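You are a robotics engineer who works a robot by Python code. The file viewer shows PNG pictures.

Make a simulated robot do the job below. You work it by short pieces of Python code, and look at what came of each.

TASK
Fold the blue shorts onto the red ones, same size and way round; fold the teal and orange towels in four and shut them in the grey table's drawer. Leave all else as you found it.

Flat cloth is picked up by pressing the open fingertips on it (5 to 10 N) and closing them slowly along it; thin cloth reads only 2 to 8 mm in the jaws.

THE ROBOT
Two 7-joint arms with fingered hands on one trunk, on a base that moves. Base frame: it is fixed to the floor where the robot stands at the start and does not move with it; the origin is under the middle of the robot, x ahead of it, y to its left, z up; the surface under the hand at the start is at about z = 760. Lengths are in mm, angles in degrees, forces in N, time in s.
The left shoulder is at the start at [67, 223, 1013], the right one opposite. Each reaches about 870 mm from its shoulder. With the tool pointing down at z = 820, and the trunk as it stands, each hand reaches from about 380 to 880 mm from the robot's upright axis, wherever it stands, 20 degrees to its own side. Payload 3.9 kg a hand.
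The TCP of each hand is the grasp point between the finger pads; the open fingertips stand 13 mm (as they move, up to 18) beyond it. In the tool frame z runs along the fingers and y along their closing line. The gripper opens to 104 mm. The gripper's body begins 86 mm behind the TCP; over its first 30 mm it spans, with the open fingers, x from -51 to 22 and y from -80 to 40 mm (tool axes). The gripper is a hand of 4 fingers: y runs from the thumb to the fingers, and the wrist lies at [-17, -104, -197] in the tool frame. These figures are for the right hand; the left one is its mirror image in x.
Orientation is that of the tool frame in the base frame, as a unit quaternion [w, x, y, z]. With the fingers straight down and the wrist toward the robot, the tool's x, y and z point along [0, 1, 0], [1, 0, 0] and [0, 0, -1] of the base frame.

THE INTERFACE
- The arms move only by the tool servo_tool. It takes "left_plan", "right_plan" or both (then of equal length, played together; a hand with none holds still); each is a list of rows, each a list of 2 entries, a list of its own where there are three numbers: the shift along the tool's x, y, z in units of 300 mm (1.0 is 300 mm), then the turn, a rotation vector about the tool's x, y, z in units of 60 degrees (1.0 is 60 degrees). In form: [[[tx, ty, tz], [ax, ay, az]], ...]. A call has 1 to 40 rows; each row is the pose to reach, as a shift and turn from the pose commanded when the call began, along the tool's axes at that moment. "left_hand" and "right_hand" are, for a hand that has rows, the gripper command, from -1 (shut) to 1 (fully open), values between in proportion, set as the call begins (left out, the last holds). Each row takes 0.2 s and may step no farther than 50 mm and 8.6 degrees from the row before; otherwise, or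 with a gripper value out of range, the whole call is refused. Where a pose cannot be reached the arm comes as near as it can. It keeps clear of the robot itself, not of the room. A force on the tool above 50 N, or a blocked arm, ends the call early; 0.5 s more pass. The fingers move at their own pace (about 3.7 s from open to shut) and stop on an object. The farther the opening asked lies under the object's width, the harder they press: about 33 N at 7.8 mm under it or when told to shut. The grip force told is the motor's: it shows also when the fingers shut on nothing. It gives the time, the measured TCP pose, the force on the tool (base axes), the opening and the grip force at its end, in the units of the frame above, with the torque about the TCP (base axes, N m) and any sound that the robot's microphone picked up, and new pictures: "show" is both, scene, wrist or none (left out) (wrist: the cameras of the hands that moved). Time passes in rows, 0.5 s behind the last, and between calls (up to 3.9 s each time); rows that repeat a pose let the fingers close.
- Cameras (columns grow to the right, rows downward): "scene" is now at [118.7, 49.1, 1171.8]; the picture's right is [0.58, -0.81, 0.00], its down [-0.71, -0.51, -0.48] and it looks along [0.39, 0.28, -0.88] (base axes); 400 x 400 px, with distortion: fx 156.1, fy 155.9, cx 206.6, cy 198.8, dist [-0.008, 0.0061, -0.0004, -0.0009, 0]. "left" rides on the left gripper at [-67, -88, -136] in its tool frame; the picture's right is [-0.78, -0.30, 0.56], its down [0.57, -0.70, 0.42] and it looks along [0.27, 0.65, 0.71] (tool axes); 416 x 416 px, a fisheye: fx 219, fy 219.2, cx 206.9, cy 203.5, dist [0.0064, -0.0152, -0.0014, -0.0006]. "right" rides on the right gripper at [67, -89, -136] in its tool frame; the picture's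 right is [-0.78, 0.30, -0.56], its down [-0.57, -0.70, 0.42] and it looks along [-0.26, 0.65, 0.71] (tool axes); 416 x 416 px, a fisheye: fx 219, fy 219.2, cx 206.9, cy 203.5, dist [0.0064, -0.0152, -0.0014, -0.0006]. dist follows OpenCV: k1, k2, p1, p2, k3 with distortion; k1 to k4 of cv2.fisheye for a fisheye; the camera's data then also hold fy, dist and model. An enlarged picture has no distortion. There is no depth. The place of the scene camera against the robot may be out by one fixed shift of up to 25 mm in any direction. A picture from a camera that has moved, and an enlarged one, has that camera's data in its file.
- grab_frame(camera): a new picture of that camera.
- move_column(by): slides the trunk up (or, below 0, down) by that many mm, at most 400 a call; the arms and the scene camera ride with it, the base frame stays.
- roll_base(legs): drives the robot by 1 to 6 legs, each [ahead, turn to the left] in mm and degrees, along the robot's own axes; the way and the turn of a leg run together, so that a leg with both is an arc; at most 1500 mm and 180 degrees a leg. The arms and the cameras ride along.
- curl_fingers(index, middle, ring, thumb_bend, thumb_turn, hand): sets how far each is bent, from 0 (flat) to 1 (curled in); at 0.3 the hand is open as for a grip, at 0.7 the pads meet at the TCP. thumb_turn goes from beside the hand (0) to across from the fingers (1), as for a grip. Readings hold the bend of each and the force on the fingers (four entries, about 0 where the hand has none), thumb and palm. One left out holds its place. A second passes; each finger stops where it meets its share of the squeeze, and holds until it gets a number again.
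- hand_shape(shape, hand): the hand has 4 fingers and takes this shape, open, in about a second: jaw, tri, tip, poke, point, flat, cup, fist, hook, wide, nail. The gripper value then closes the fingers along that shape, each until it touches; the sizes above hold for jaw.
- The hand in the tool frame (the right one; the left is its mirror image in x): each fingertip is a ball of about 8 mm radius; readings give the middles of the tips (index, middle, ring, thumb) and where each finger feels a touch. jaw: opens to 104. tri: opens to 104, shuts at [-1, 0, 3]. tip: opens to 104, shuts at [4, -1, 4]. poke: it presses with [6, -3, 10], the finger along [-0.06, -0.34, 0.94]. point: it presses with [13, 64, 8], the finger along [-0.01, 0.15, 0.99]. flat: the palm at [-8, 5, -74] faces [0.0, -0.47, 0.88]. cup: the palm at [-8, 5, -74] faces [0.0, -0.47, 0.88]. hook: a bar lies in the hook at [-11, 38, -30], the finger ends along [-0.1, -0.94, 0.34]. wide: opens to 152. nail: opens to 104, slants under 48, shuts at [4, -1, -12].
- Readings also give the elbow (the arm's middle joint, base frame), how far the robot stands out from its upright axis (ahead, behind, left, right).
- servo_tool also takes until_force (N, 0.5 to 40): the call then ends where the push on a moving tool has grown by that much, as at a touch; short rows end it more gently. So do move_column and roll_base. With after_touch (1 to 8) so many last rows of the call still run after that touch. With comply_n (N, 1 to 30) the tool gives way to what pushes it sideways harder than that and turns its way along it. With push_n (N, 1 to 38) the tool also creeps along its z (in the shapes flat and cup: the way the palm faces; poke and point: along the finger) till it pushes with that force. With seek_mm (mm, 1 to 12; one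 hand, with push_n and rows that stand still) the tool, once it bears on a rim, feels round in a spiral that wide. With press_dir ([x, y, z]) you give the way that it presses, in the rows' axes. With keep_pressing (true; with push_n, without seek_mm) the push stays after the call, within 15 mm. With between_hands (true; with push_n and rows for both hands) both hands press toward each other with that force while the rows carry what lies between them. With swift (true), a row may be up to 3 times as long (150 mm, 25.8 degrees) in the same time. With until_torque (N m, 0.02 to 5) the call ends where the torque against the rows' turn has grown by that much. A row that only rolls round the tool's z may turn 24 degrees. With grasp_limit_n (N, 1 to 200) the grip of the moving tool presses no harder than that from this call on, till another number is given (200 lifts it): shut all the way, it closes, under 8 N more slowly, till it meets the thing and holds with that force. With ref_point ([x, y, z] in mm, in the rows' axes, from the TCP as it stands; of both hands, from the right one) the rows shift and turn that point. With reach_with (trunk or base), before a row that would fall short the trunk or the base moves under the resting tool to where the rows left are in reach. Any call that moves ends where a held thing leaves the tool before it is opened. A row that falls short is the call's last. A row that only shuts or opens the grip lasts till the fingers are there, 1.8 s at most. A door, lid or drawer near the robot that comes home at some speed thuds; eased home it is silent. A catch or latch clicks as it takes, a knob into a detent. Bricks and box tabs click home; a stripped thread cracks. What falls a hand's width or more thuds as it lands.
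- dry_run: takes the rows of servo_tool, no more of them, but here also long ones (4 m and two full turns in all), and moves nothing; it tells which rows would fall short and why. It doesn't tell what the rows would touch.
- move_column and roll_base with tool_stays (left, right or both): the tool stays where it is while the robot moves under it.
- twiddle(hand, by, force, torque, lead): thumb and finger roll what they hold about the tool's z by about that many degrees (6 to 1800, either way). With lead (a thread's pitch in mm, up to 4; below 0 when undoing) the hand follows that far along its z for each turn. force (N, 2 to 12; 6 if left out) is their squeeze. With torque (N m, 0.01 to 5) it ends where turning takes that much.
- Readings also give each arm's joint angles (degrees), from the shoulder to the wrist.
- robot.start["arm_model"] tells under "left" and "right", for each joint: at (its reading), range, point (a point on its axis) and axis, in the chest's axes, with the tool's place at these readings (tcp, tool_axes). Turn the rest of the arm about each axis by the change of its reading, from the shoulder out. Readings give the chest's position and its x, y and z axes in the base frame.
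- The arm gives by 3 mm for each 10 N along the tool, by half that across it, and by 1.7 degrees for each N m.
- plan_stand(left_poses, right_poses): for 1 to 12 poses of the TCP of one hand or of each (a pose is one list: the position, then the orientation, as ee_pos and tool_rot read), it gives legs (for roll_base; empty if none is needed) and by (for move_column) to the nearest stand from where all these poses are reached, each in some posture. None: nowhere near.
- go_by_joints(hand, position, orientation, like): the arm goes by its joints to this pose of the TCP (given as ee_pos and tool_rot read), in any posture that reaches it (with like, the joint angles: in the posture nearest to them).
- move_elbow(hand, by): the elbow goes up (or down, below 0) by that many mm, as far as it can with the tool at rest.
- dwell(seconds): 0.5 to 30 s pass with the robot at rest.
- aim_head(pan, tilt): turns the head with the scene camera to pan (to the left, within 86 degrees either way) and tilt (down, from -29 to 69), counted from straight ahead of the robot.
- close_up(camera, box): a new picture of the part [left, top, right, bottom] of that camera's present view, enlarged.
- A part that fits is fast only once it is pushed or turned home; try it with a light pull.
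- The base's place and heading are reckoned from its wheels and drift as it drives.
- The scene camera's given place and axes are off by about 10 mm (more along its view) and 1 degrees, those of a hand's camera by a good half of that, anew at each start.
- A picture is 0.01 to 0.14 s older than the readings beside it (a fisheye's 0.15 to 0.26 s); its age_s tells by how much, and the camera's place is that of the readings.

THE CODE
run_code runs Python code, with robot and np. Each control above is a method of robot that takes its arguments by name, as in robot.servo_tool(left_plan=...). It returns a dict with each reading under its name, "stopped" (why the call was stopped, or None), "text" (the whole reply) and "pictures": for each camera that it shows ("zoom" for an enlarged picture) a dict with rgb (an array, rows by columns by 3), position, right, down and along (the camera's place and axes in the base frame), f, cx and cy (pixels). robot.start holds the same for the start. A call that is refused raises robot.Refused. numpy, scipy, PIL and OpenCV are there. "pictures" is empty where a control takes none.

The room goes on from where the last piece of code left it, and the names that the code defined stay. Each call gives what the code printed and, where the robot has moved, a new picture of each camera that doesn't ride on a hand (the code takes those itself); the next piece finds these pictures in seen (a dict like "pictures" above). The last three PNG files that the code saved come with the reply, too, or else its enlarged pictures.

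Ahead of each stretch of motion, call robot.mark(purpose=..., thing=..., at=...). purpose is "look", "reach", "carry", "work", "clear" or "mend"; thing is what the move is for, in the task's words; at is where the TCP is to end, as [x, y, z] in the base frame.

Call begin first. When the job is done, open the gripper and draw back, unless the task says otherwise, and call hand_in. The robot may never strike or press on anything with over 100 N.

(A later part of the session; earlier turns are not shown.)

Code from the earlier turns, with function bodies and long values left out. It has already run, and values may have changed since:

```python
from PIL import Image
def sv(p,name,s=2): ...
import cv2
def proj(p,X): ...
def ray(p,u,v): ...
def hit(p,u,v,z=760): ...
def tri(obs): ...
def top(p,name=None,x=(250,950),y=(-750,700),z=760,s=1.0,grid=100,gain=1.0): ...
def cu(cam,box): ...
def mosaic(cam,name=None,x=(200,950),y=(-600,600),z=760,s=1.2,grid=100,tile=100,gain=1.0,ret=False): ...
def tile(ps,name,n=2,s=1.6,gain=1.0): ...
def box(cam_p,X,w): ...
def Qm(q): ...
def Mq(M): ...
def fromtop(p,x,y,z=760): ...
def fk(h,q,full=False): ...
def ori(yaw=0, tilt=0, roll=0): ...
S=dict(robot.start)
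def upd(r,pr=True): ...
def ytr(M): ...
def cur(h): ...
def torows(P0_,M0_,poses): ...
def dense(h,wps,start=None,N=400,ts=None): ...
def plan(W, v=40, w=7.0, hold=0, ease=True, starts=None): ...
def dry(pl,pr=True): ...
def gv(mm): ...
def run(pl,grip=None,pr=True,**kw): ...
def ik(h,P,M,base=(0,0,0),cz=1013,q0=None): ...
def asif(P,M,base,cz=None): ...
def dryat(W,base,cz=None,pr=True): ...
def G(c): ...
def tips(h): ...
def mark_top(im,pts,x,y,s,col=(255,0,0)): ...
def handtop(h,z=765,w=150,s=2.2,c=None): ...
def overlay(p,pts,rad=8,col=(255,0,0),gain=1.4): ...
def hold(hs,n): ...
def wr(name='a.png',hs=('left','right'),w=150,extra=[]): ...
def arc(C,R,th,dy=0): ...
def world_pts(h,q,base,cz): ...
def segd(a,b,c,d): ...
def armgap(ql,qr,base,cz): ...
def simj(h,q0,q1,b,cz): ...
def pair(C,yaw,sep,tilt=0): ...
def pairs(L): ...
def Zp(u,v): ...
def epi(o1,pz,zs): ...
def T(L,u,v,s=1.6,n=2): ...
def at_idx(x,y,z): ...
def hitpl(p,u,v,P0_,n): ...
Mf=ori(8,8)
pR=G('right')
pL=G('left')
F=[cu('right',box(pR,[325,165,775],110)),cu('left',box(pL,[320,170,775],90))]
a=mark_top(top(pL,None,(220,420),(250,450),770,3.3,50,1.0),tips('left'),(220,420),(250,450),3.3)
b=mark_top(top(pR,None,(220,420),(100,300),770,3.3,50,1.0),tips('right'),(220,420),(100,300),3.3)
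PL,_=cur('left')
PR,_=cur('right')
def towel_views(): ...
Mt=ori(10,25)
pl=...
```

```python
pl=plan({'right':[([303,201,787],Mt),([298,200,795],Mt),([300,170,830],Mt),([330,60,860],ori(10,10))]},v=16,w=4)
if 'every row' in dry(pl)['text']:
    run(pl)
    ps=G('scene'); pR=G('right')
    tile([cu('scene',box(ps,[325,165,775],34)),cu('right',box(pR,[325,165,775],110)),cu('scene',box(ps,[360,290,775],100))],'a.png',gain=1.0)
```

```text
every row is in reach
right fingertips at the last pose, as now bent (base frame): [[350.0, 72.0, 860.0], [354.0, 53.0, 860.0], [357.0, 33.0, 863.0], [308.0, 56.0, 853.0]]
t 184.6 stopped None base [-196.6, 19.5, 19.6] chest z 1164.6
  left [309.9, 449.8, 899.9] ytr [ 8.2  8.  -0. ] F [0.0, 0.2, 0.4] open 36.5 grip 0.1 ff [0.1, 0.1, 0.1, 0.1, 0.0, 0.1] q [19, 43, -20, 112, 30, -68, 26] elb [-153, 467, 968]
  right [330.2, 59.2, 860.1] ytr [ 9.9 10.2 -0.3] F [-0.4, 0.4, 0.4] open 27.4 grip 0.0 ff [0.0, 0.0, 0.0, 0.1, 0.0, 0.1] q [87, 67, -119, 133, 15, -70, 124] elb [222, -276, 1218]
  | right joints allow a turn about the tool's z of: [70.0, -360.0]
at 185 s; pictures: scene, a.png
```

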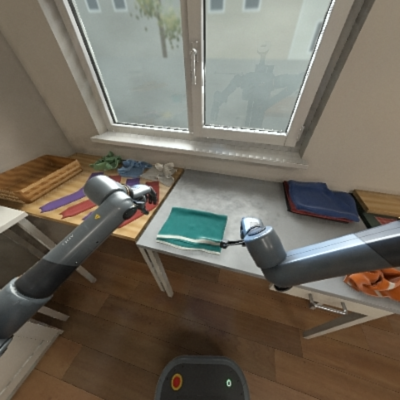

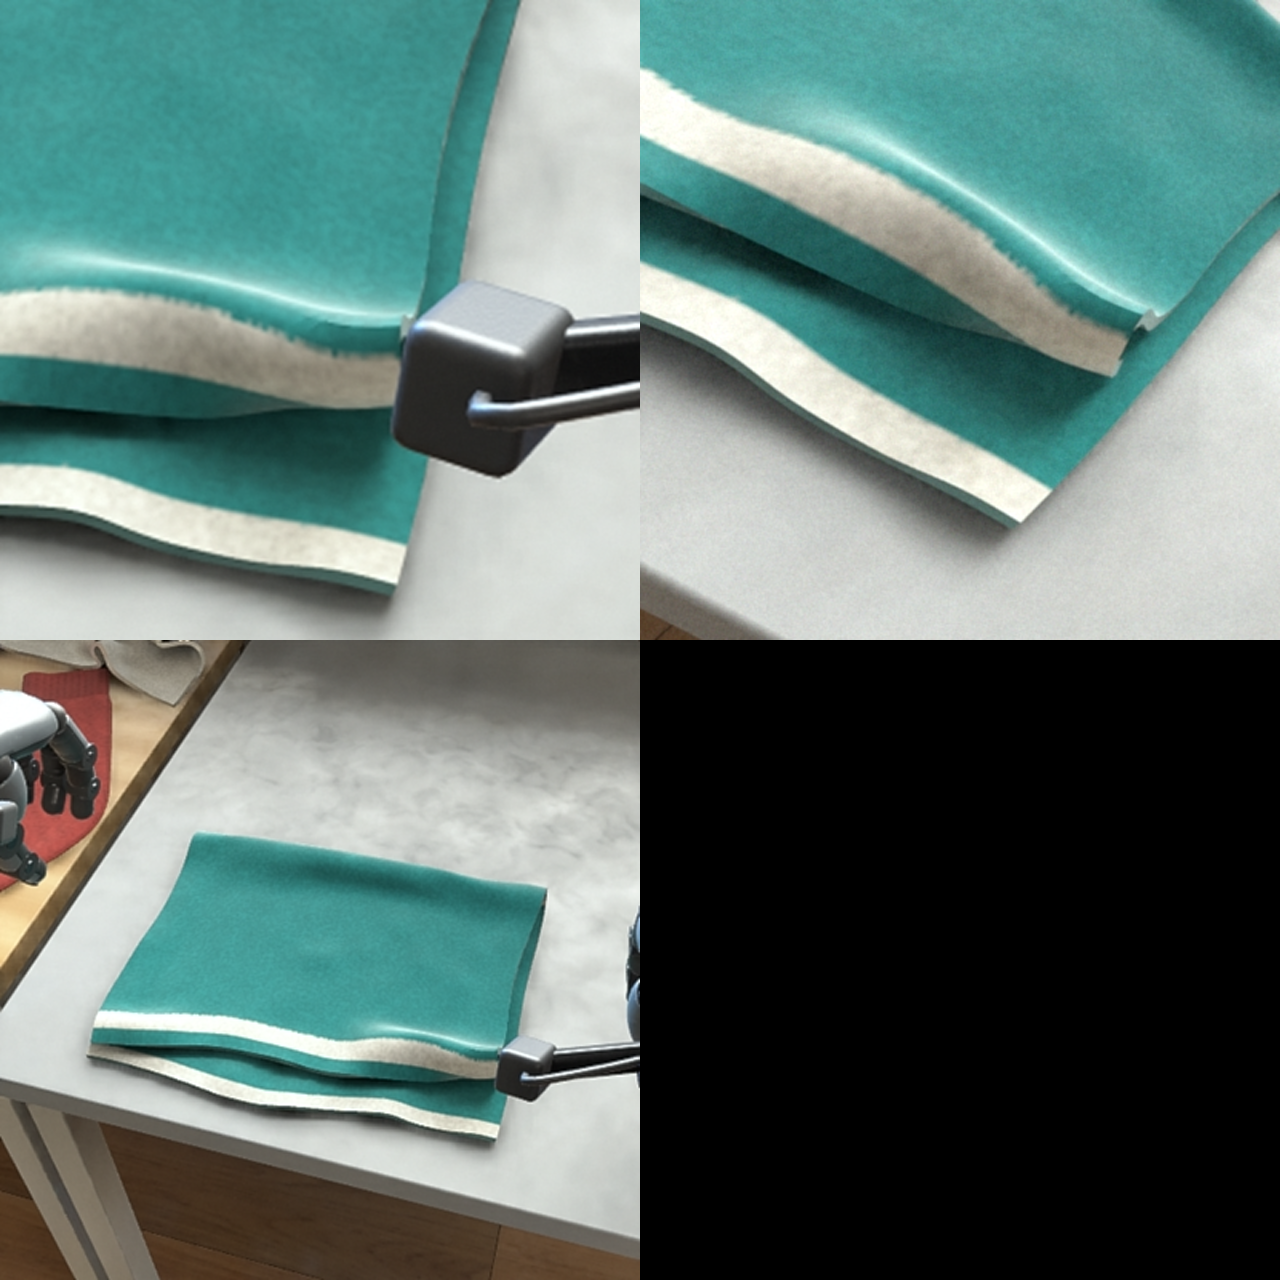

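```python
robot.mark(purpose='reach',thing='far corner of the orange towel',at=[500,-350,830])
pl=plan({'left':[([380,270,940],ori(-15,5))],'right':[([340,-90,950],ori(5,5))]},v=38)
if 'every row' in dry(pl)['text']:
    run(pl,grip={'left':gv(40),'right':gv(34)},pr=False)
    upd(robot.roll_base(legs=[[150,-42]]))
    upd(robot.aim_head(pan=-12,tilt=50),False)
    ps=G('scene'); pR=G('right'); pL=G('left')
    F=[cu('scene',box(ps,[420,-410,790],66)),cu('left',box(pL,[420,-400,790],150)),cu('right',box(pR,[440,-400,790],260)),cu('scene',box(ps,[480,-345,810],34))]
    tile(F,'a.png',gain=1.2)
```

```text
every row is in reach
left fingertips at the last pose, as now bent (base frame): [[402.0, 254.0, 938.0], [408.0, 273.0, 938.0], [413.0, 294.0, 942.0], [354.0, 277.0, 934.0]]
right fingertips at the last pose, as now bent (base frame): [[361.0, -79.0, 947.0], [364.0, -98.0, 948.0], [365.0, -118.0, 951.0], [318.0, -91.0, 945.0]]
t 191.7 stopped None base [-50.3, 19.7, -23.2] chest z 1163.4
  left [542.3, -189.6, 939.3] ytr [-57.8   4.8   0.1] F [0.1, -0.1, 0.2] open 39.6 grip 0.0 ff [0.0, 0.1, 0.0, 0.0, 0.0, 0.1] q [40, 31, -35, 105, 39, -74, 19] elb [344, 210, 992]
  right [269.5, -427.8, 949.2] ytr [-37.4   4.7   0.2] F [0.2, 0.2, 0.3] open 32.3 grip 0.0 ff [0.0, 0.0, 0.0, 0.0, 0.0, 0.0] q [1, 18, -5, 140, 2, -101, 27] elb [-73, -309, 889]
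at 193 s; pictures: scene, a.png
```

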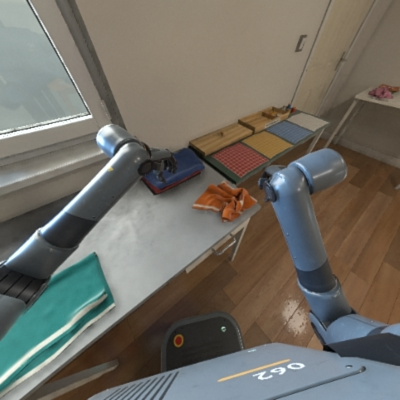

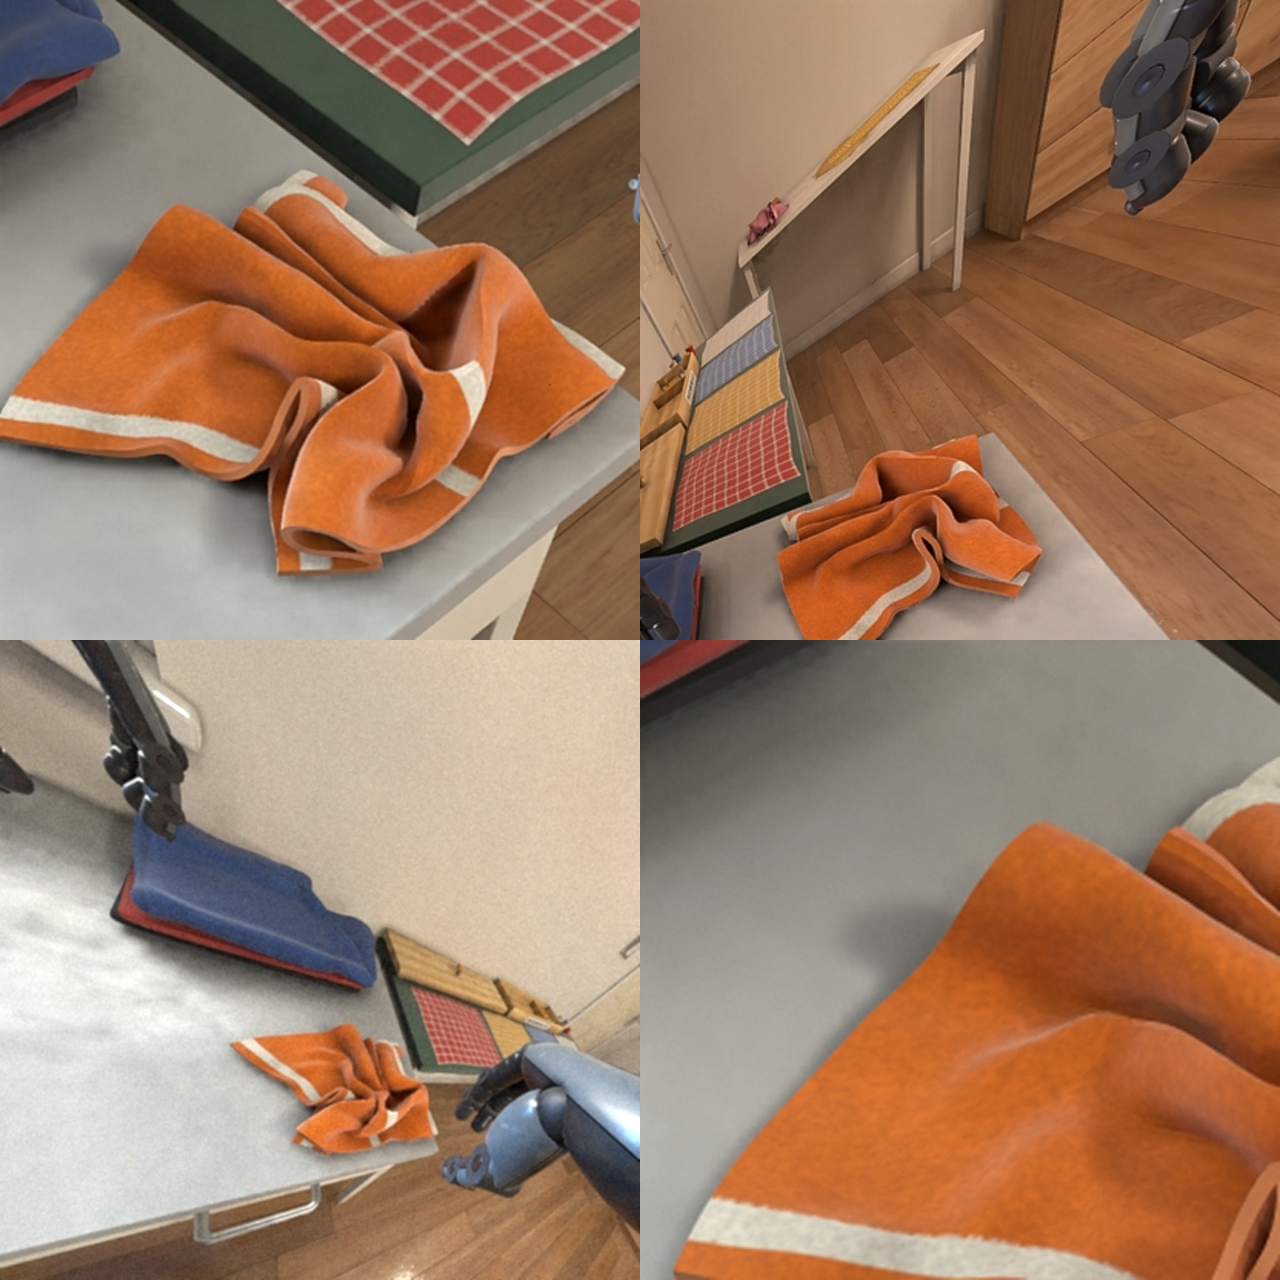

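```python
_=mosaic('scene','b.png',x=(260,580),y=(-560,-180),gain=1.2,s=2.8,tile=67,z=765,grid=50)
top(cu('right',box(pR,[420,-330,770],150)),'c.png',(260,580),(-560,-180),765,2.8,50,1.2)
```

```text
at 193 s; pictures: b.png, c.png
```

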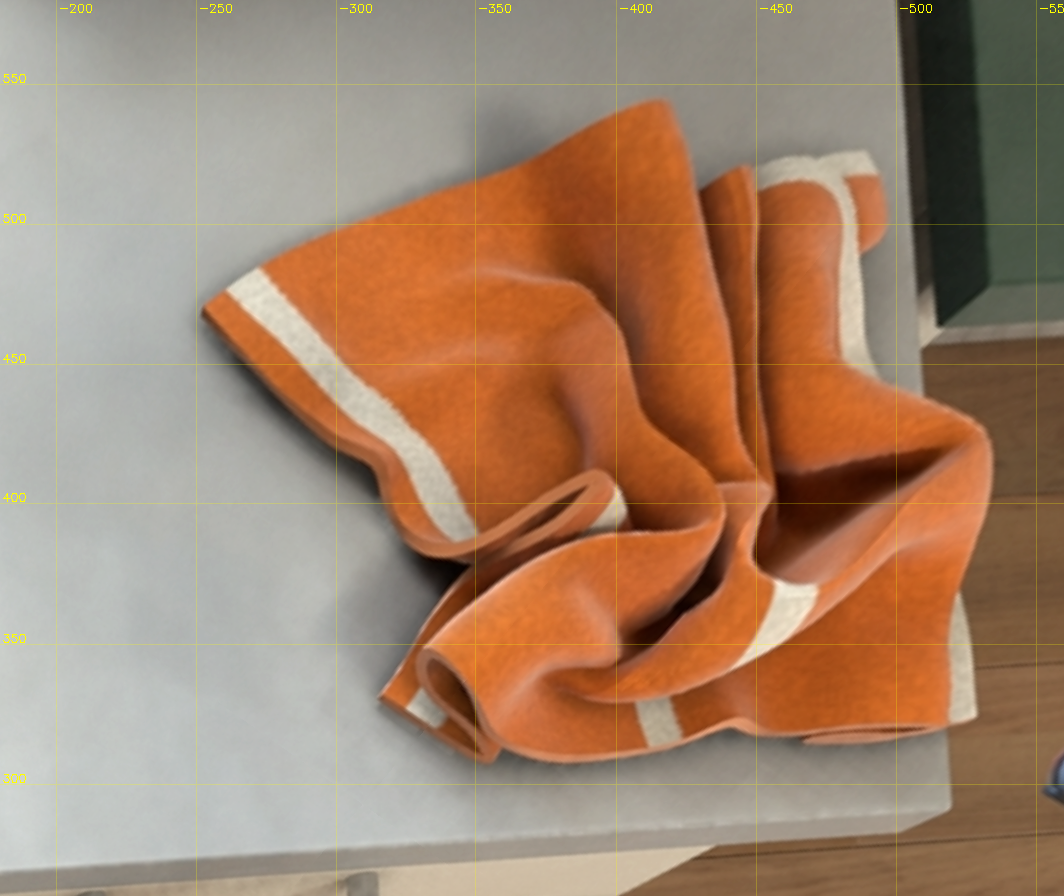

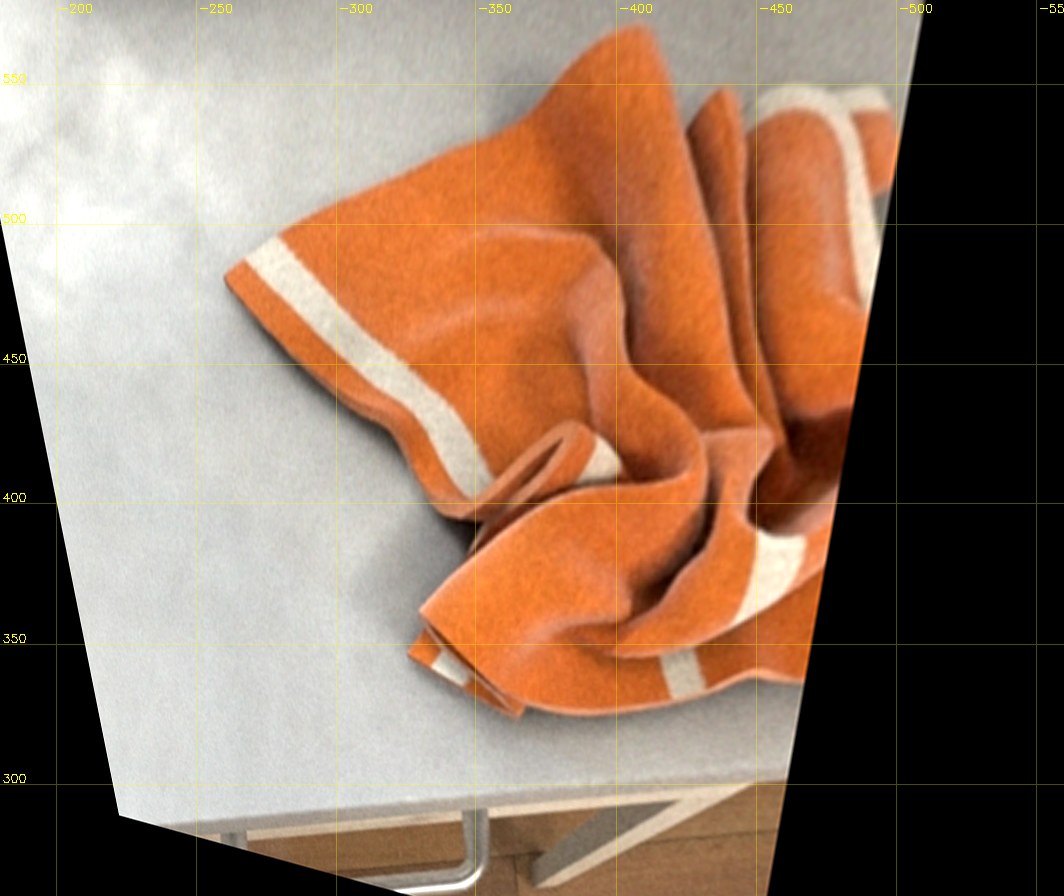

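```python
ML=ori(-55)
pl=plan({'left':[([468,-278,825],ML)]},v=32)
if 'every row' in dry(pl)['text']:
    run(pl,grip={'left':gv(32)})
    a,L1=handtop('left',z=766,w=90,s=3.5); z=cu('left',box(L1,[468,-278,766],130))
    Image.fromarray(np.hstack([a,cv2.resize(np.asarray(z['rgb']).astype(np.uint8),(a.shape[0],a.shape[0]))])).save('a.png'); print(tips('left'))
```

```text
every row is in reach
left fingertips at the last pose, as now bent (base frame): [[477.0, -306.0, 821.0], [493.0, -294.0, 821.0], [510.0, -282.0, 825.0], [452.0, -255.0, 822.0]]
t 194.7 stopped None base [-50.3, 19.7, -23.2] chest z 1163.4
  left [467.6, -277.9, 824.8] ytr [-55.1   0.3   0. ] F [0.1, 0.1, 0.3] open 30.8 grip 0.2 ff [0.0, 0.0, 0.0, 0.0, 0.1, 0.0] q [40, 16, -50, 91, 23, -69, 31] elb [310, 144, 958]
  right [269.2, -427.5, 949.5] ytr [-37.4   4.7   0.2] F [0.1, 0.1, 0.2] open 32.3 grip 0.1 ff [0.0, 0.0, 0.1, 0.0, 0.0, 0.0] q [1, 18, -5, 140, 2, -101, 27] elb [-73, -309, 889]
  | left joints allow a turn about the tool's z of: [90.0, -80.0]
[[ 473.6 -302.   820.9]
 [ 490.3 -290.9  820.8]
 [ 507.4 -279.4  825.6]
 [ 452.9 -257.7  821.4]]
at 195 s; pictures: scene, a.png
```

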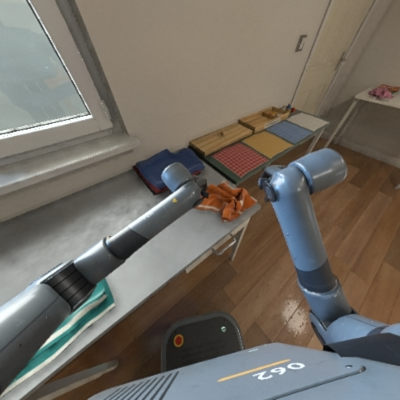

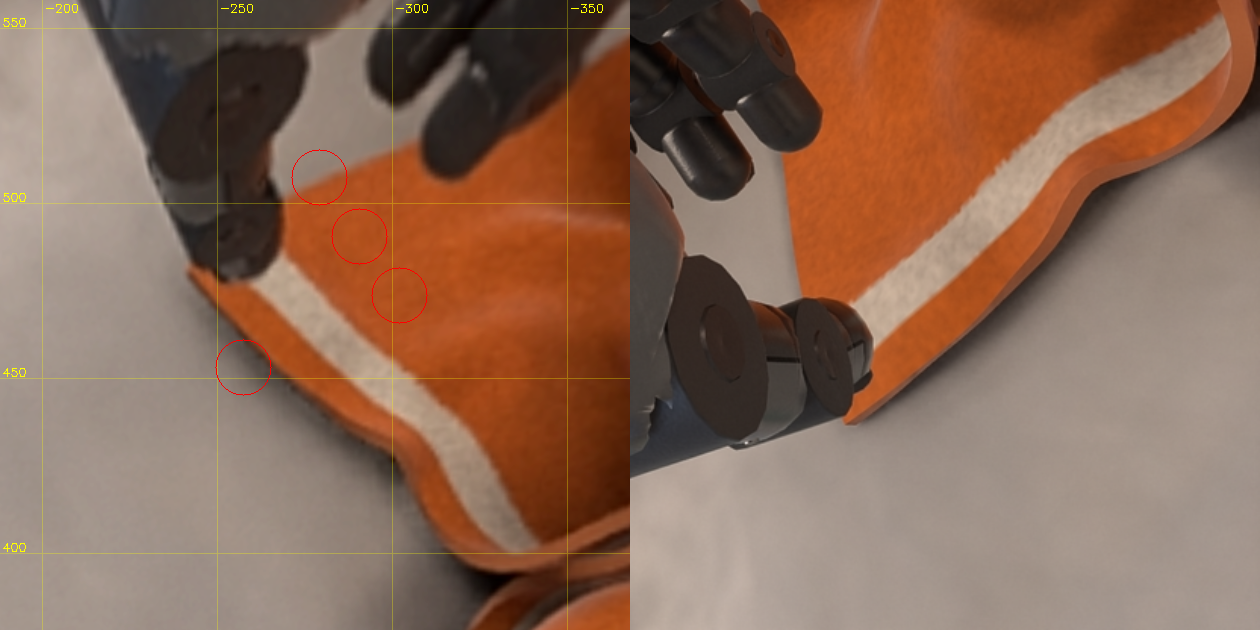

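```python
run(plan({'left':[([475,-273,800],ML),([475,-273,783],ML)]},v=16),pr=False)
run(hold(['left'],5),push_n=7,pr=False)
r=run(hold(['left'],8),grip={'left':-1},push_n=7,grasp_limit_n=15); print(S['left_fingertips'])
o=wr(hs=['left'],w=130)
robot.mark(purpose='work',thing='spread the orange towel',at=[440,-110,830])
pl=plan({'left':[([474,-262,808],ML),([460,-190,830],ori(-42)),([440,-110,835],ori(-25))]},v=24)
if 'every row' in dry(pl)['text']:
    run(pl)
    ps=G('scene'); pR=G('right'); pL=G('left')
    F=[o[0],cu('left',box(pL,[380,-270,780],220)),cu('right',box(pR,[380,-300,780],170)),cu('scene',box(ps,[400,-330,790],80))]
    tile(F,'a.png',gain=1.2)
```

```text
t 201.0 stopped None base [-50.3, 19.7, -23.2] chest z 1163.4
  left [475.3, -273.9, 775.9] ytr [-54.8   0.2  -0.1] F [0.4, -0.3, 7.2] open 0.0 grip 15.0 ff [0.0, 0.0, 0.0, 0.1, 0.1, 0.0] q [37, 15, -52, 85, 21, -62, 30] elb [300, 146, 949]
  right [269.0, -427.0, 949.8] ytr [-37.4   4.8   0.3] F [0.2, 0.3, 0.3] open 32.3 grip 0.1 ff [0.0, 0.1, 0.0, 0.0, 0.1, 0.0] q [1, 18, -5, 140, 2, -101, 27] elb [-73, -308, 889]
  | left joints allow a turn about the tool's z of: [80.0, -70.0]
[[-6.6, 8.0, 4.9], [11.0, 7.3, 4.8], [29.1, -0.7, 0.4], [0.6, -8.9, 4.0]]
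every row is in reach
left fingertips at the last pose, as now bent (base frame): [[444.0, -119.0, 827.0], [452.0, -103.0, 827.0], [452.0, -83.0, 832.0], [432.0, -104.0, 828.0]]
t 203.4 stopped None base [-50.3, 19.7, -23.2] chest z 1163.2
  left [440.4, -109.1, 833.0] ytr [-25.4  -0.1   0.1] F [0.0, 0.0, 0.3] open 0.0 grip 15.1 ff [0.1, 0.0, 0.1, 0.0, 0.0, 0.1] q [16, 28, -44, 121, 2, -87, 53] elb [243, 260, 915]
  right [269.5, -427.0, 949.7] ytr [-37.4   4.7   0.4] F [0.1, -0.1, 0.3] open 32.3 grip 0.1 ff [0.1, 0.0, 0.0, 0.1, 0.0, 0.0] q [1, 18, -5, 140, 2, -101, 27] elb [-73, -309, 889]
  | left joints allow a turn about the tool's z of: [250.0, -50.0]
at 204 s; pictures: scene, a.png
```

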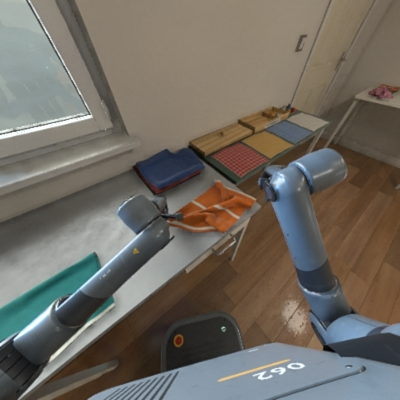

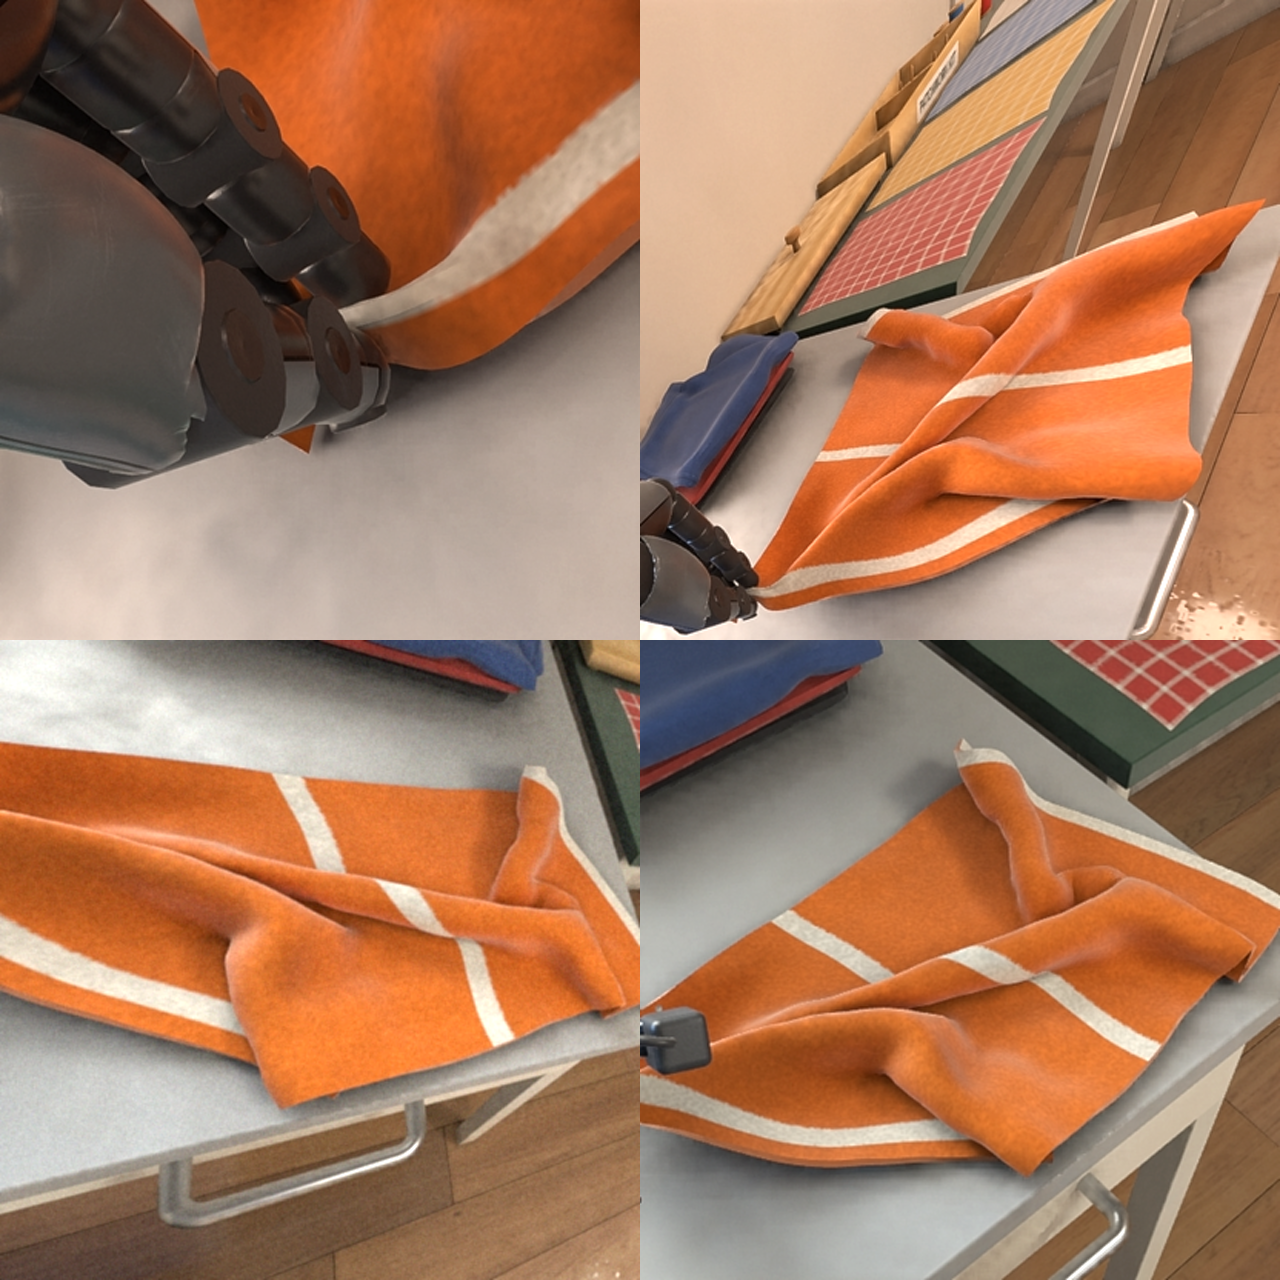

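```python
a=top(F[2],None,(260,440),(-400,-200),765,3.4,50,1.2); b=top(F[3],None,(260,440),(-400,-200),765,3.4,50,1.2)
Image.fromarray(np.hstack([a,b])).save('a.png')
print('nose',tri([T(F,283,1107),T(F,1180,499)]),tri([T(F,283,1107),T(F,1030,1174)]))
```

```text
nose (array([ 298.2, -292.6,  748. ]), [4.4645469364904, 4.464546936490377]) (array([ 297.8, -296. ,  744.9]), [5.24752448017882, 5.2475244801788605])
at 204 s; pictures: a.png
```

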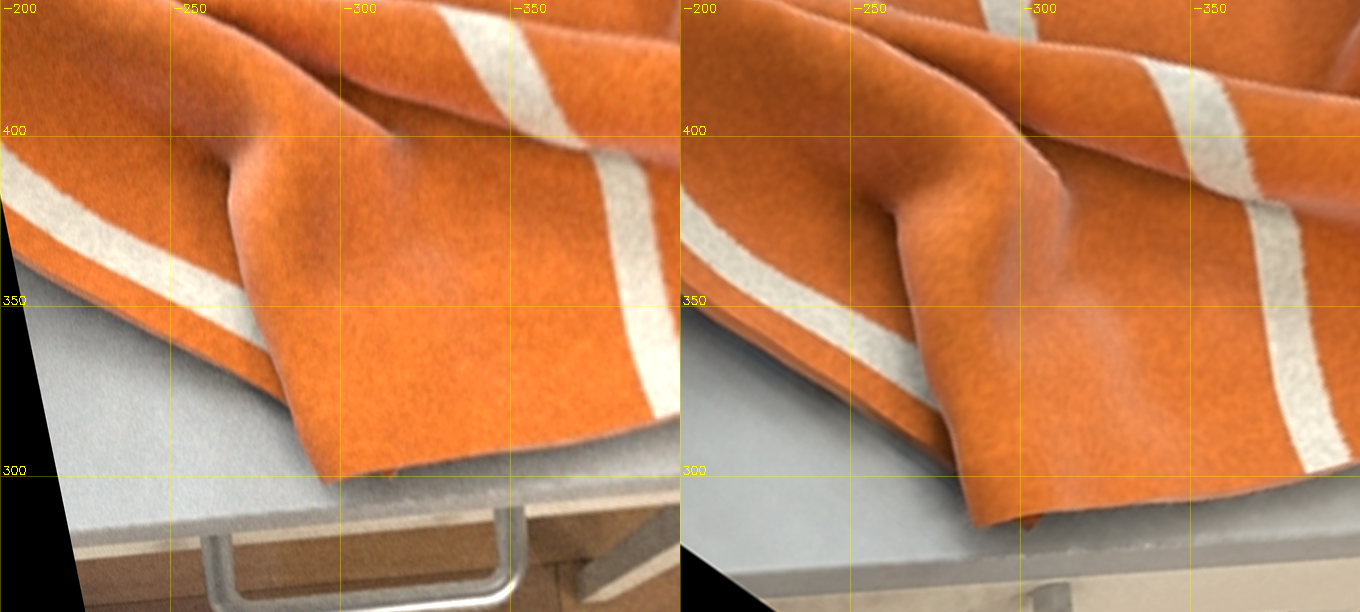

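```python
robot.mark(purpose='reach',thing='near corner of the orange towel',at=[345,-130,782])
MR=ori(-30,-8); idx=MR@np.array(S['right_fingertips'][0]); ML=ori(-50)
pl=plan({'right':[([300,-300,880],ori(-32,-3)),(at_idx(358,-236,820),MR),(at_idx(358,-236,783),MR)],
         'left':[([480,-112,842],ori(-38)),([505,-118,842],ML),([508,-120,840],ML)]},v=30)
if 'every row' in dry(pl)['text']:
    run(pl,pr=False)
    run(hold(['right'],7),push_n=4)
    pR=G('right'); tile([cu('right',box(pR,cur('right')[0],200))],'a.png',n=1,s=2)
```

```text
every row is in reach
left fingertips at the last pose, as now bent (base frame): [[507.0, -130.0, 834.0], [521.0, -119.0, 834.0], [530.0, -101.0, 838.0], [504.0, -112.0, 835.0]]
right fingertips at the last pose, as now bent (base frame): [[358.0, -237.0, 782.0], [348.0, -254.0, 782.0], [339.0, -273.0, 785.0], [311.0, -220.0, 790.0]]
t 208.6 stopped None base [-50.3, 19.7, -23.2] chest z 1163.1
  left [507.8, -119.6, 839.1] ytr [-49.4  -0.2   0.2] F [-0.2, -0.2, 0.2] open 0.0 grip 14.7 ff [0.0, 0.0, 0.0, 0.0, 0.0, 0.0] q [24, 35, -37, 112, 28, -72, 26] elb [291, 267, 949]
  right [332.9, -232.8, 787.2] ytr [-30.3  -7.8  -0.3] F [0.0, -0.3, 3.8] open 33.9 grip 0.0 ff [0.0, 0.0, 0.0, 0.0, 0.0, 0.0] q [2, 13, -40, 119, -11, -92, 47] elb [-61, -269, 878]
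  | right joints allow a turn about the tool's z of: [50.0, -240.0]
at 209 s; pictures: scene, a.png
```

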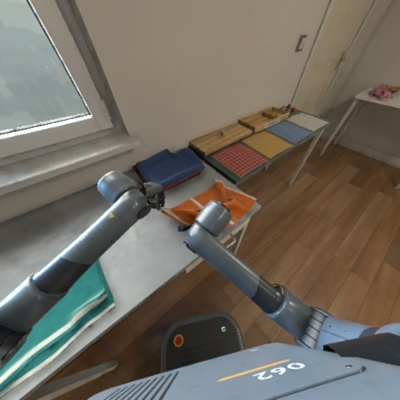

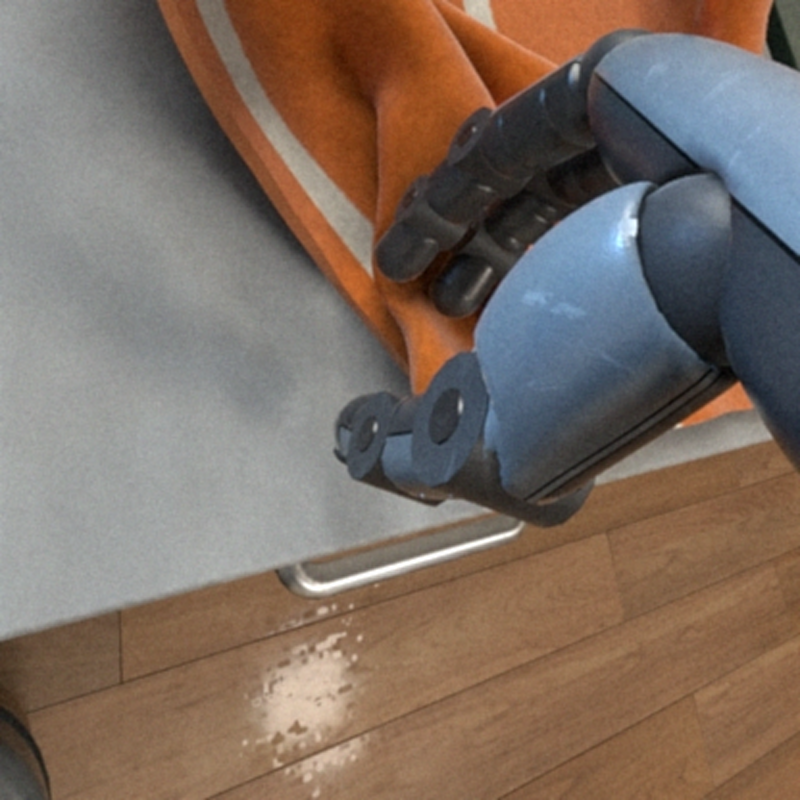

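```python
a=mark_top(top(pR,None,(260,520),(-360,-100),767,3,50,1.1),tips('right'),(260,520),(-360,-100),3)
pL=G('left'); b=mark_top(top(pL,None,(260,520),(-360,-100),767,3,50,1.1),tips('right'),(260,520),(-360,-100),3)
Image.fromarray(np.hstack([a,b])).save('a.png')
```

```text
at 209 s; pictures: a.png
```

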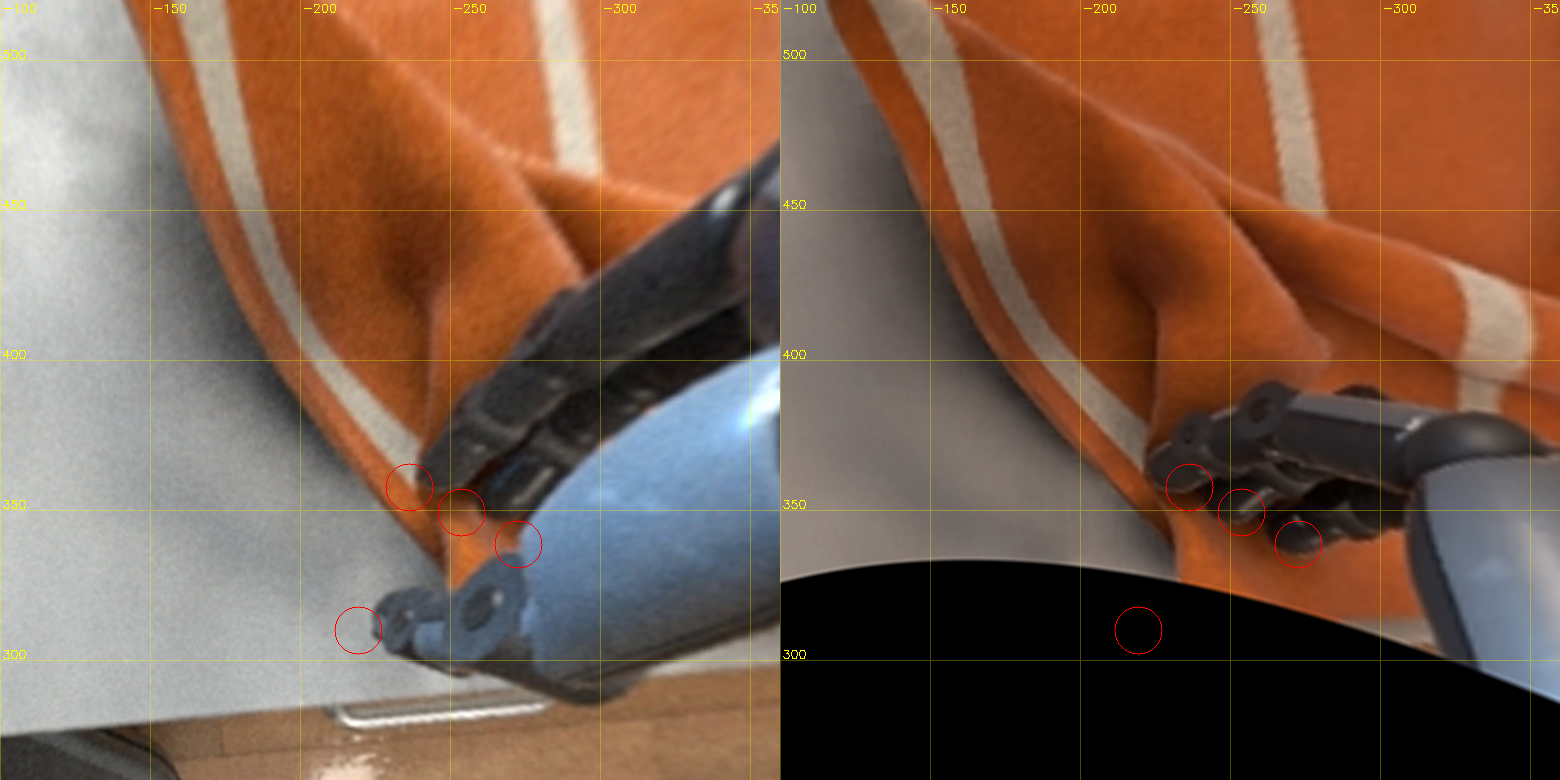

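```python
P,_=cur('right')
MR=ori(-48,-8,-6); idx=MR@np.array(S['right_fingertips'][0]); print((MR@np.array(S['right_fingertips']).T).T-idx)
pl=plan({'right':[(P+[3,5,22],ori(-34,-8)),(at_idx(394,-200,805),MR),(at_idx(393,-206,779),MR)]},v=14,w=4)
if 'every row' in dry(pl)['text']:
    run(pl,pr=False)
    run(hold(['right'],6),push_n=4)
    pR=G('right'); o=[cu('right',box(pR,cur('right')[0],200))]
    tile(o,'a.png',n=1,s=2)
```

```text
[[  0.    0.    0. ]
 [-12.9 -14.2   0.9]
 [-28.4 -28.9   7.5]
 [-40.   30.7   8.6]]
every row is in reach
right fingertips at the last pose, as now bent (base frame): [[393.0, -206.0, 777.0], [379.0, -220.0, 779.0], [364.0, -234.0, 785.0], [353.0, -175.0, 786.0]]
t 212.7 stopped None base [-50.3, 19.7, -23.2] chest z 1163.3
  left [508.3, -119.6, 838.8] ytr [-49.8  -0.2   0.2] F [-0.3, 0.6, 0.0] open 0.0 grip 14.7 ff [0.0, 0.0, 0.1, 0.0, 0.1, 0.0] q [24, 35, -37, 112, 28, -72, 26] elb [291, 268, 950]
  right [370.1, -194.2, 780.9] ytr [-47.7  -8.1  -5.9] F [0.5, 0.0, 2.7] open 36.0 grip 0.0 ff [0.0, 0.0, 0.0, 0.0, 0.1, 0.1] q [19, 11, -51, 104, -8, -106, 74] elb [23, -284, 896]
  | right joints allow a turn about the tool's z of: [10.0, -220.0]
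at 213 s; pictures: scene, a.png
```

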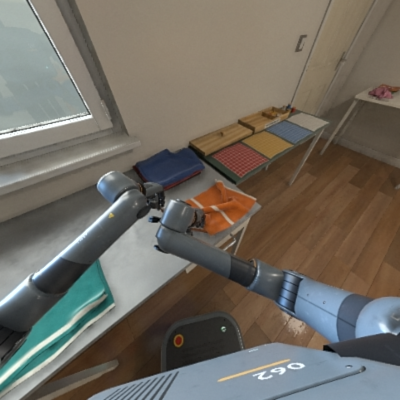

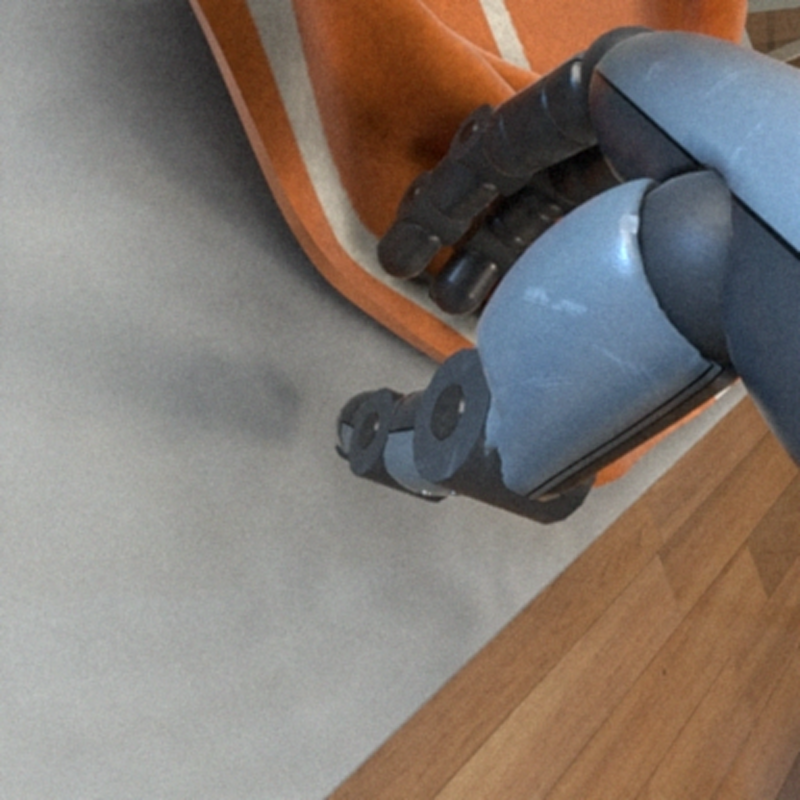

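```python
P,_=cur('right')
pl={'right':[(P+np.array([-8,72,0])*s-[0,0,1.5],MR) for s in (0,0.06,0.16,0.3,0.45,0.6,0.75,0.88,0.96,1)]}
if 'every row' in dry(pl)['text']:
    run(pl,push_n=4)
    pR=G('right'); pL=G('left'); ps=G('scene')
    tile([cu('right',box(pR,cur('right')[0],260)),cu('left',box(pL,[350,-200,770],240)),cu('scene',box(ps,[370,-250,790],80))],'a.png',gain=1.2)
```

```text
every row is in reach
right fingertips at the last pose, as now bent (base frame): [[385.0, -134.0, 771.0], [370.0, -148.0, 772.0], [355.0, -162.0, 778.0], [345.0, -103.0, 779.0]]
t 215.0 stopped None base [-50.3, 19.7, -23.2] chest z 1163.5
  left [508.3, -119.5, 839.1] ytr [-49.8  -0.2   0.2] F [0.0, 0.6, 0.2] open 0.0 grip 14.7 ff [0.0, 0.1, 0.0, 0.0, 0.0, 0.0] q [24, 35, -37, 112, 28, -72, 25] elb [291, 268, 950]
  right [362.7, -122.8, 781.0] ytr [-48.2  -7.9  -5.7] F [0.0, -0.9, 2.4] open 35.0 grip 0.0 ff [0.0, 0.0, 0.1, 0.1, 0.1, 0.0] q [18, 3, -57, 100, -14, -109, 79] elb [33, -240, 892]
  | right joints allow a turn about the tool's z of: [0.0, -180.0]
at 215 s; pictures: scene, a.png
```

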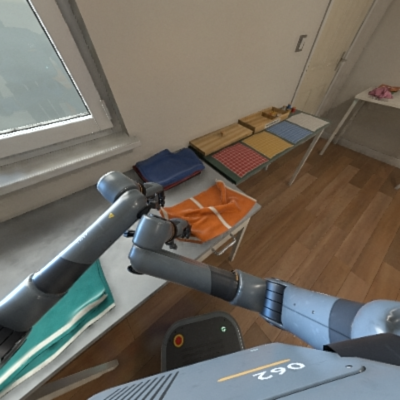

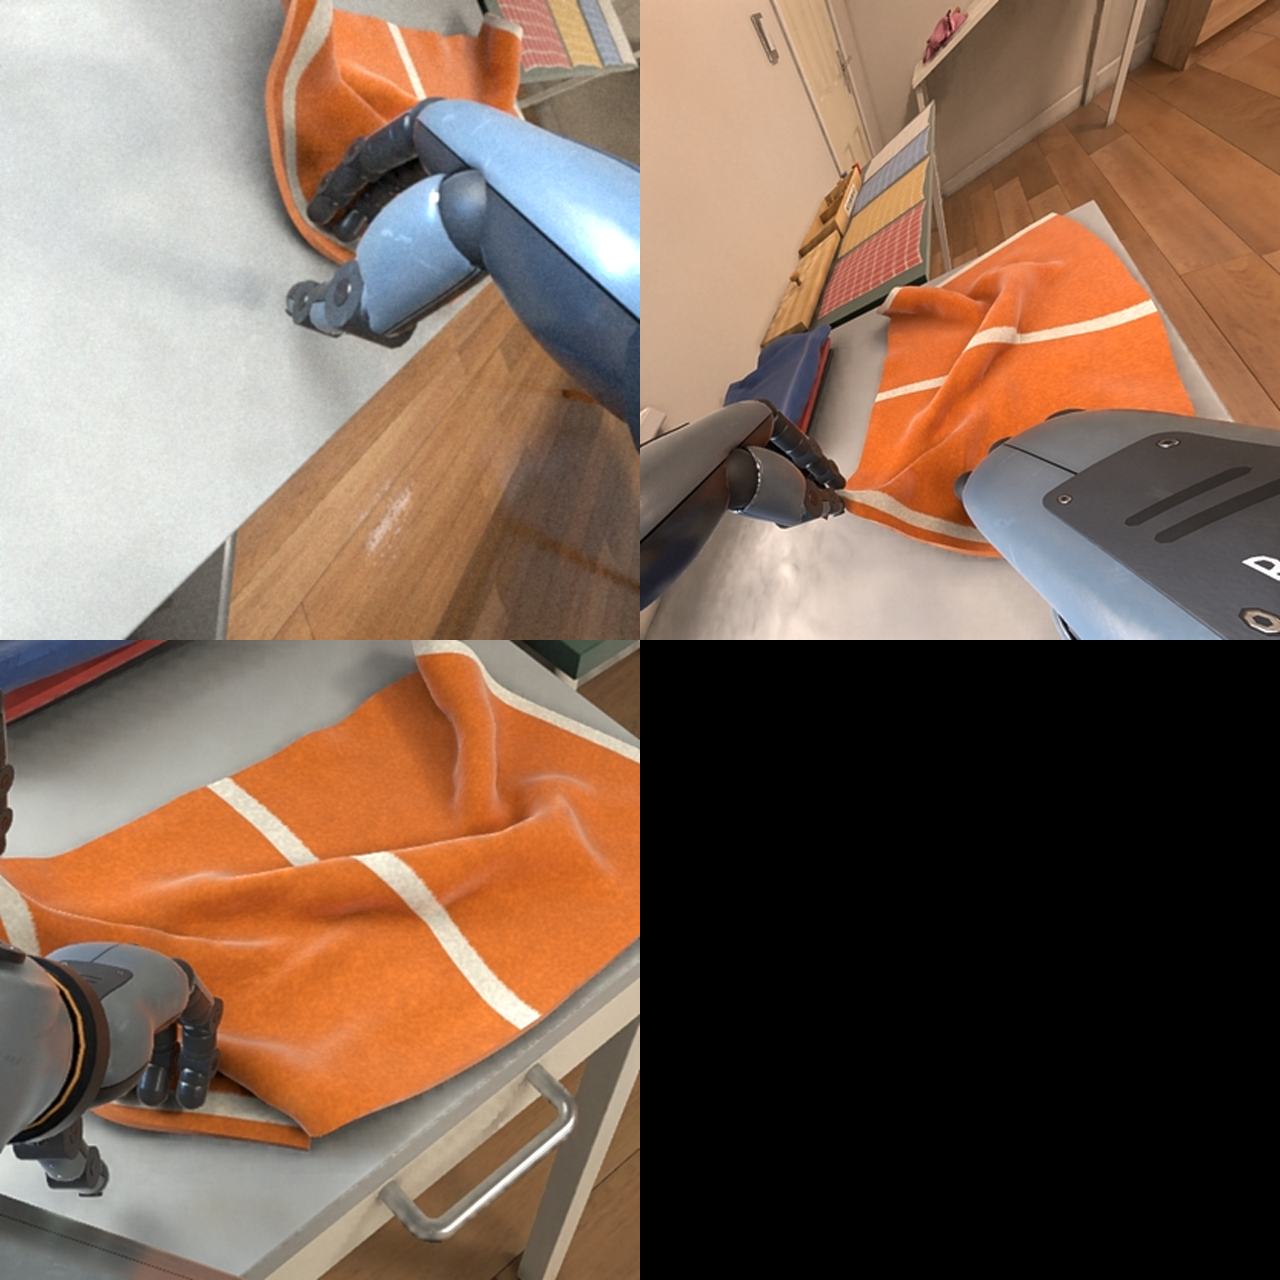

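```python
zs=cu('scene',box(ps,[320,-200,770],45))
a=mark_top(top(zs,None,(260,420),(-280,-100),767,4,50,1.1),tips('right'),(260,420),(-280,-100),4)
Image.fromarray(np.hstack([a,cv2.resize(overlay(zs,tips('right'),gain=1.1)['rgb'],(640,640))])).save('a.png')
```

```text
at 215 s; pictures: a.png
```

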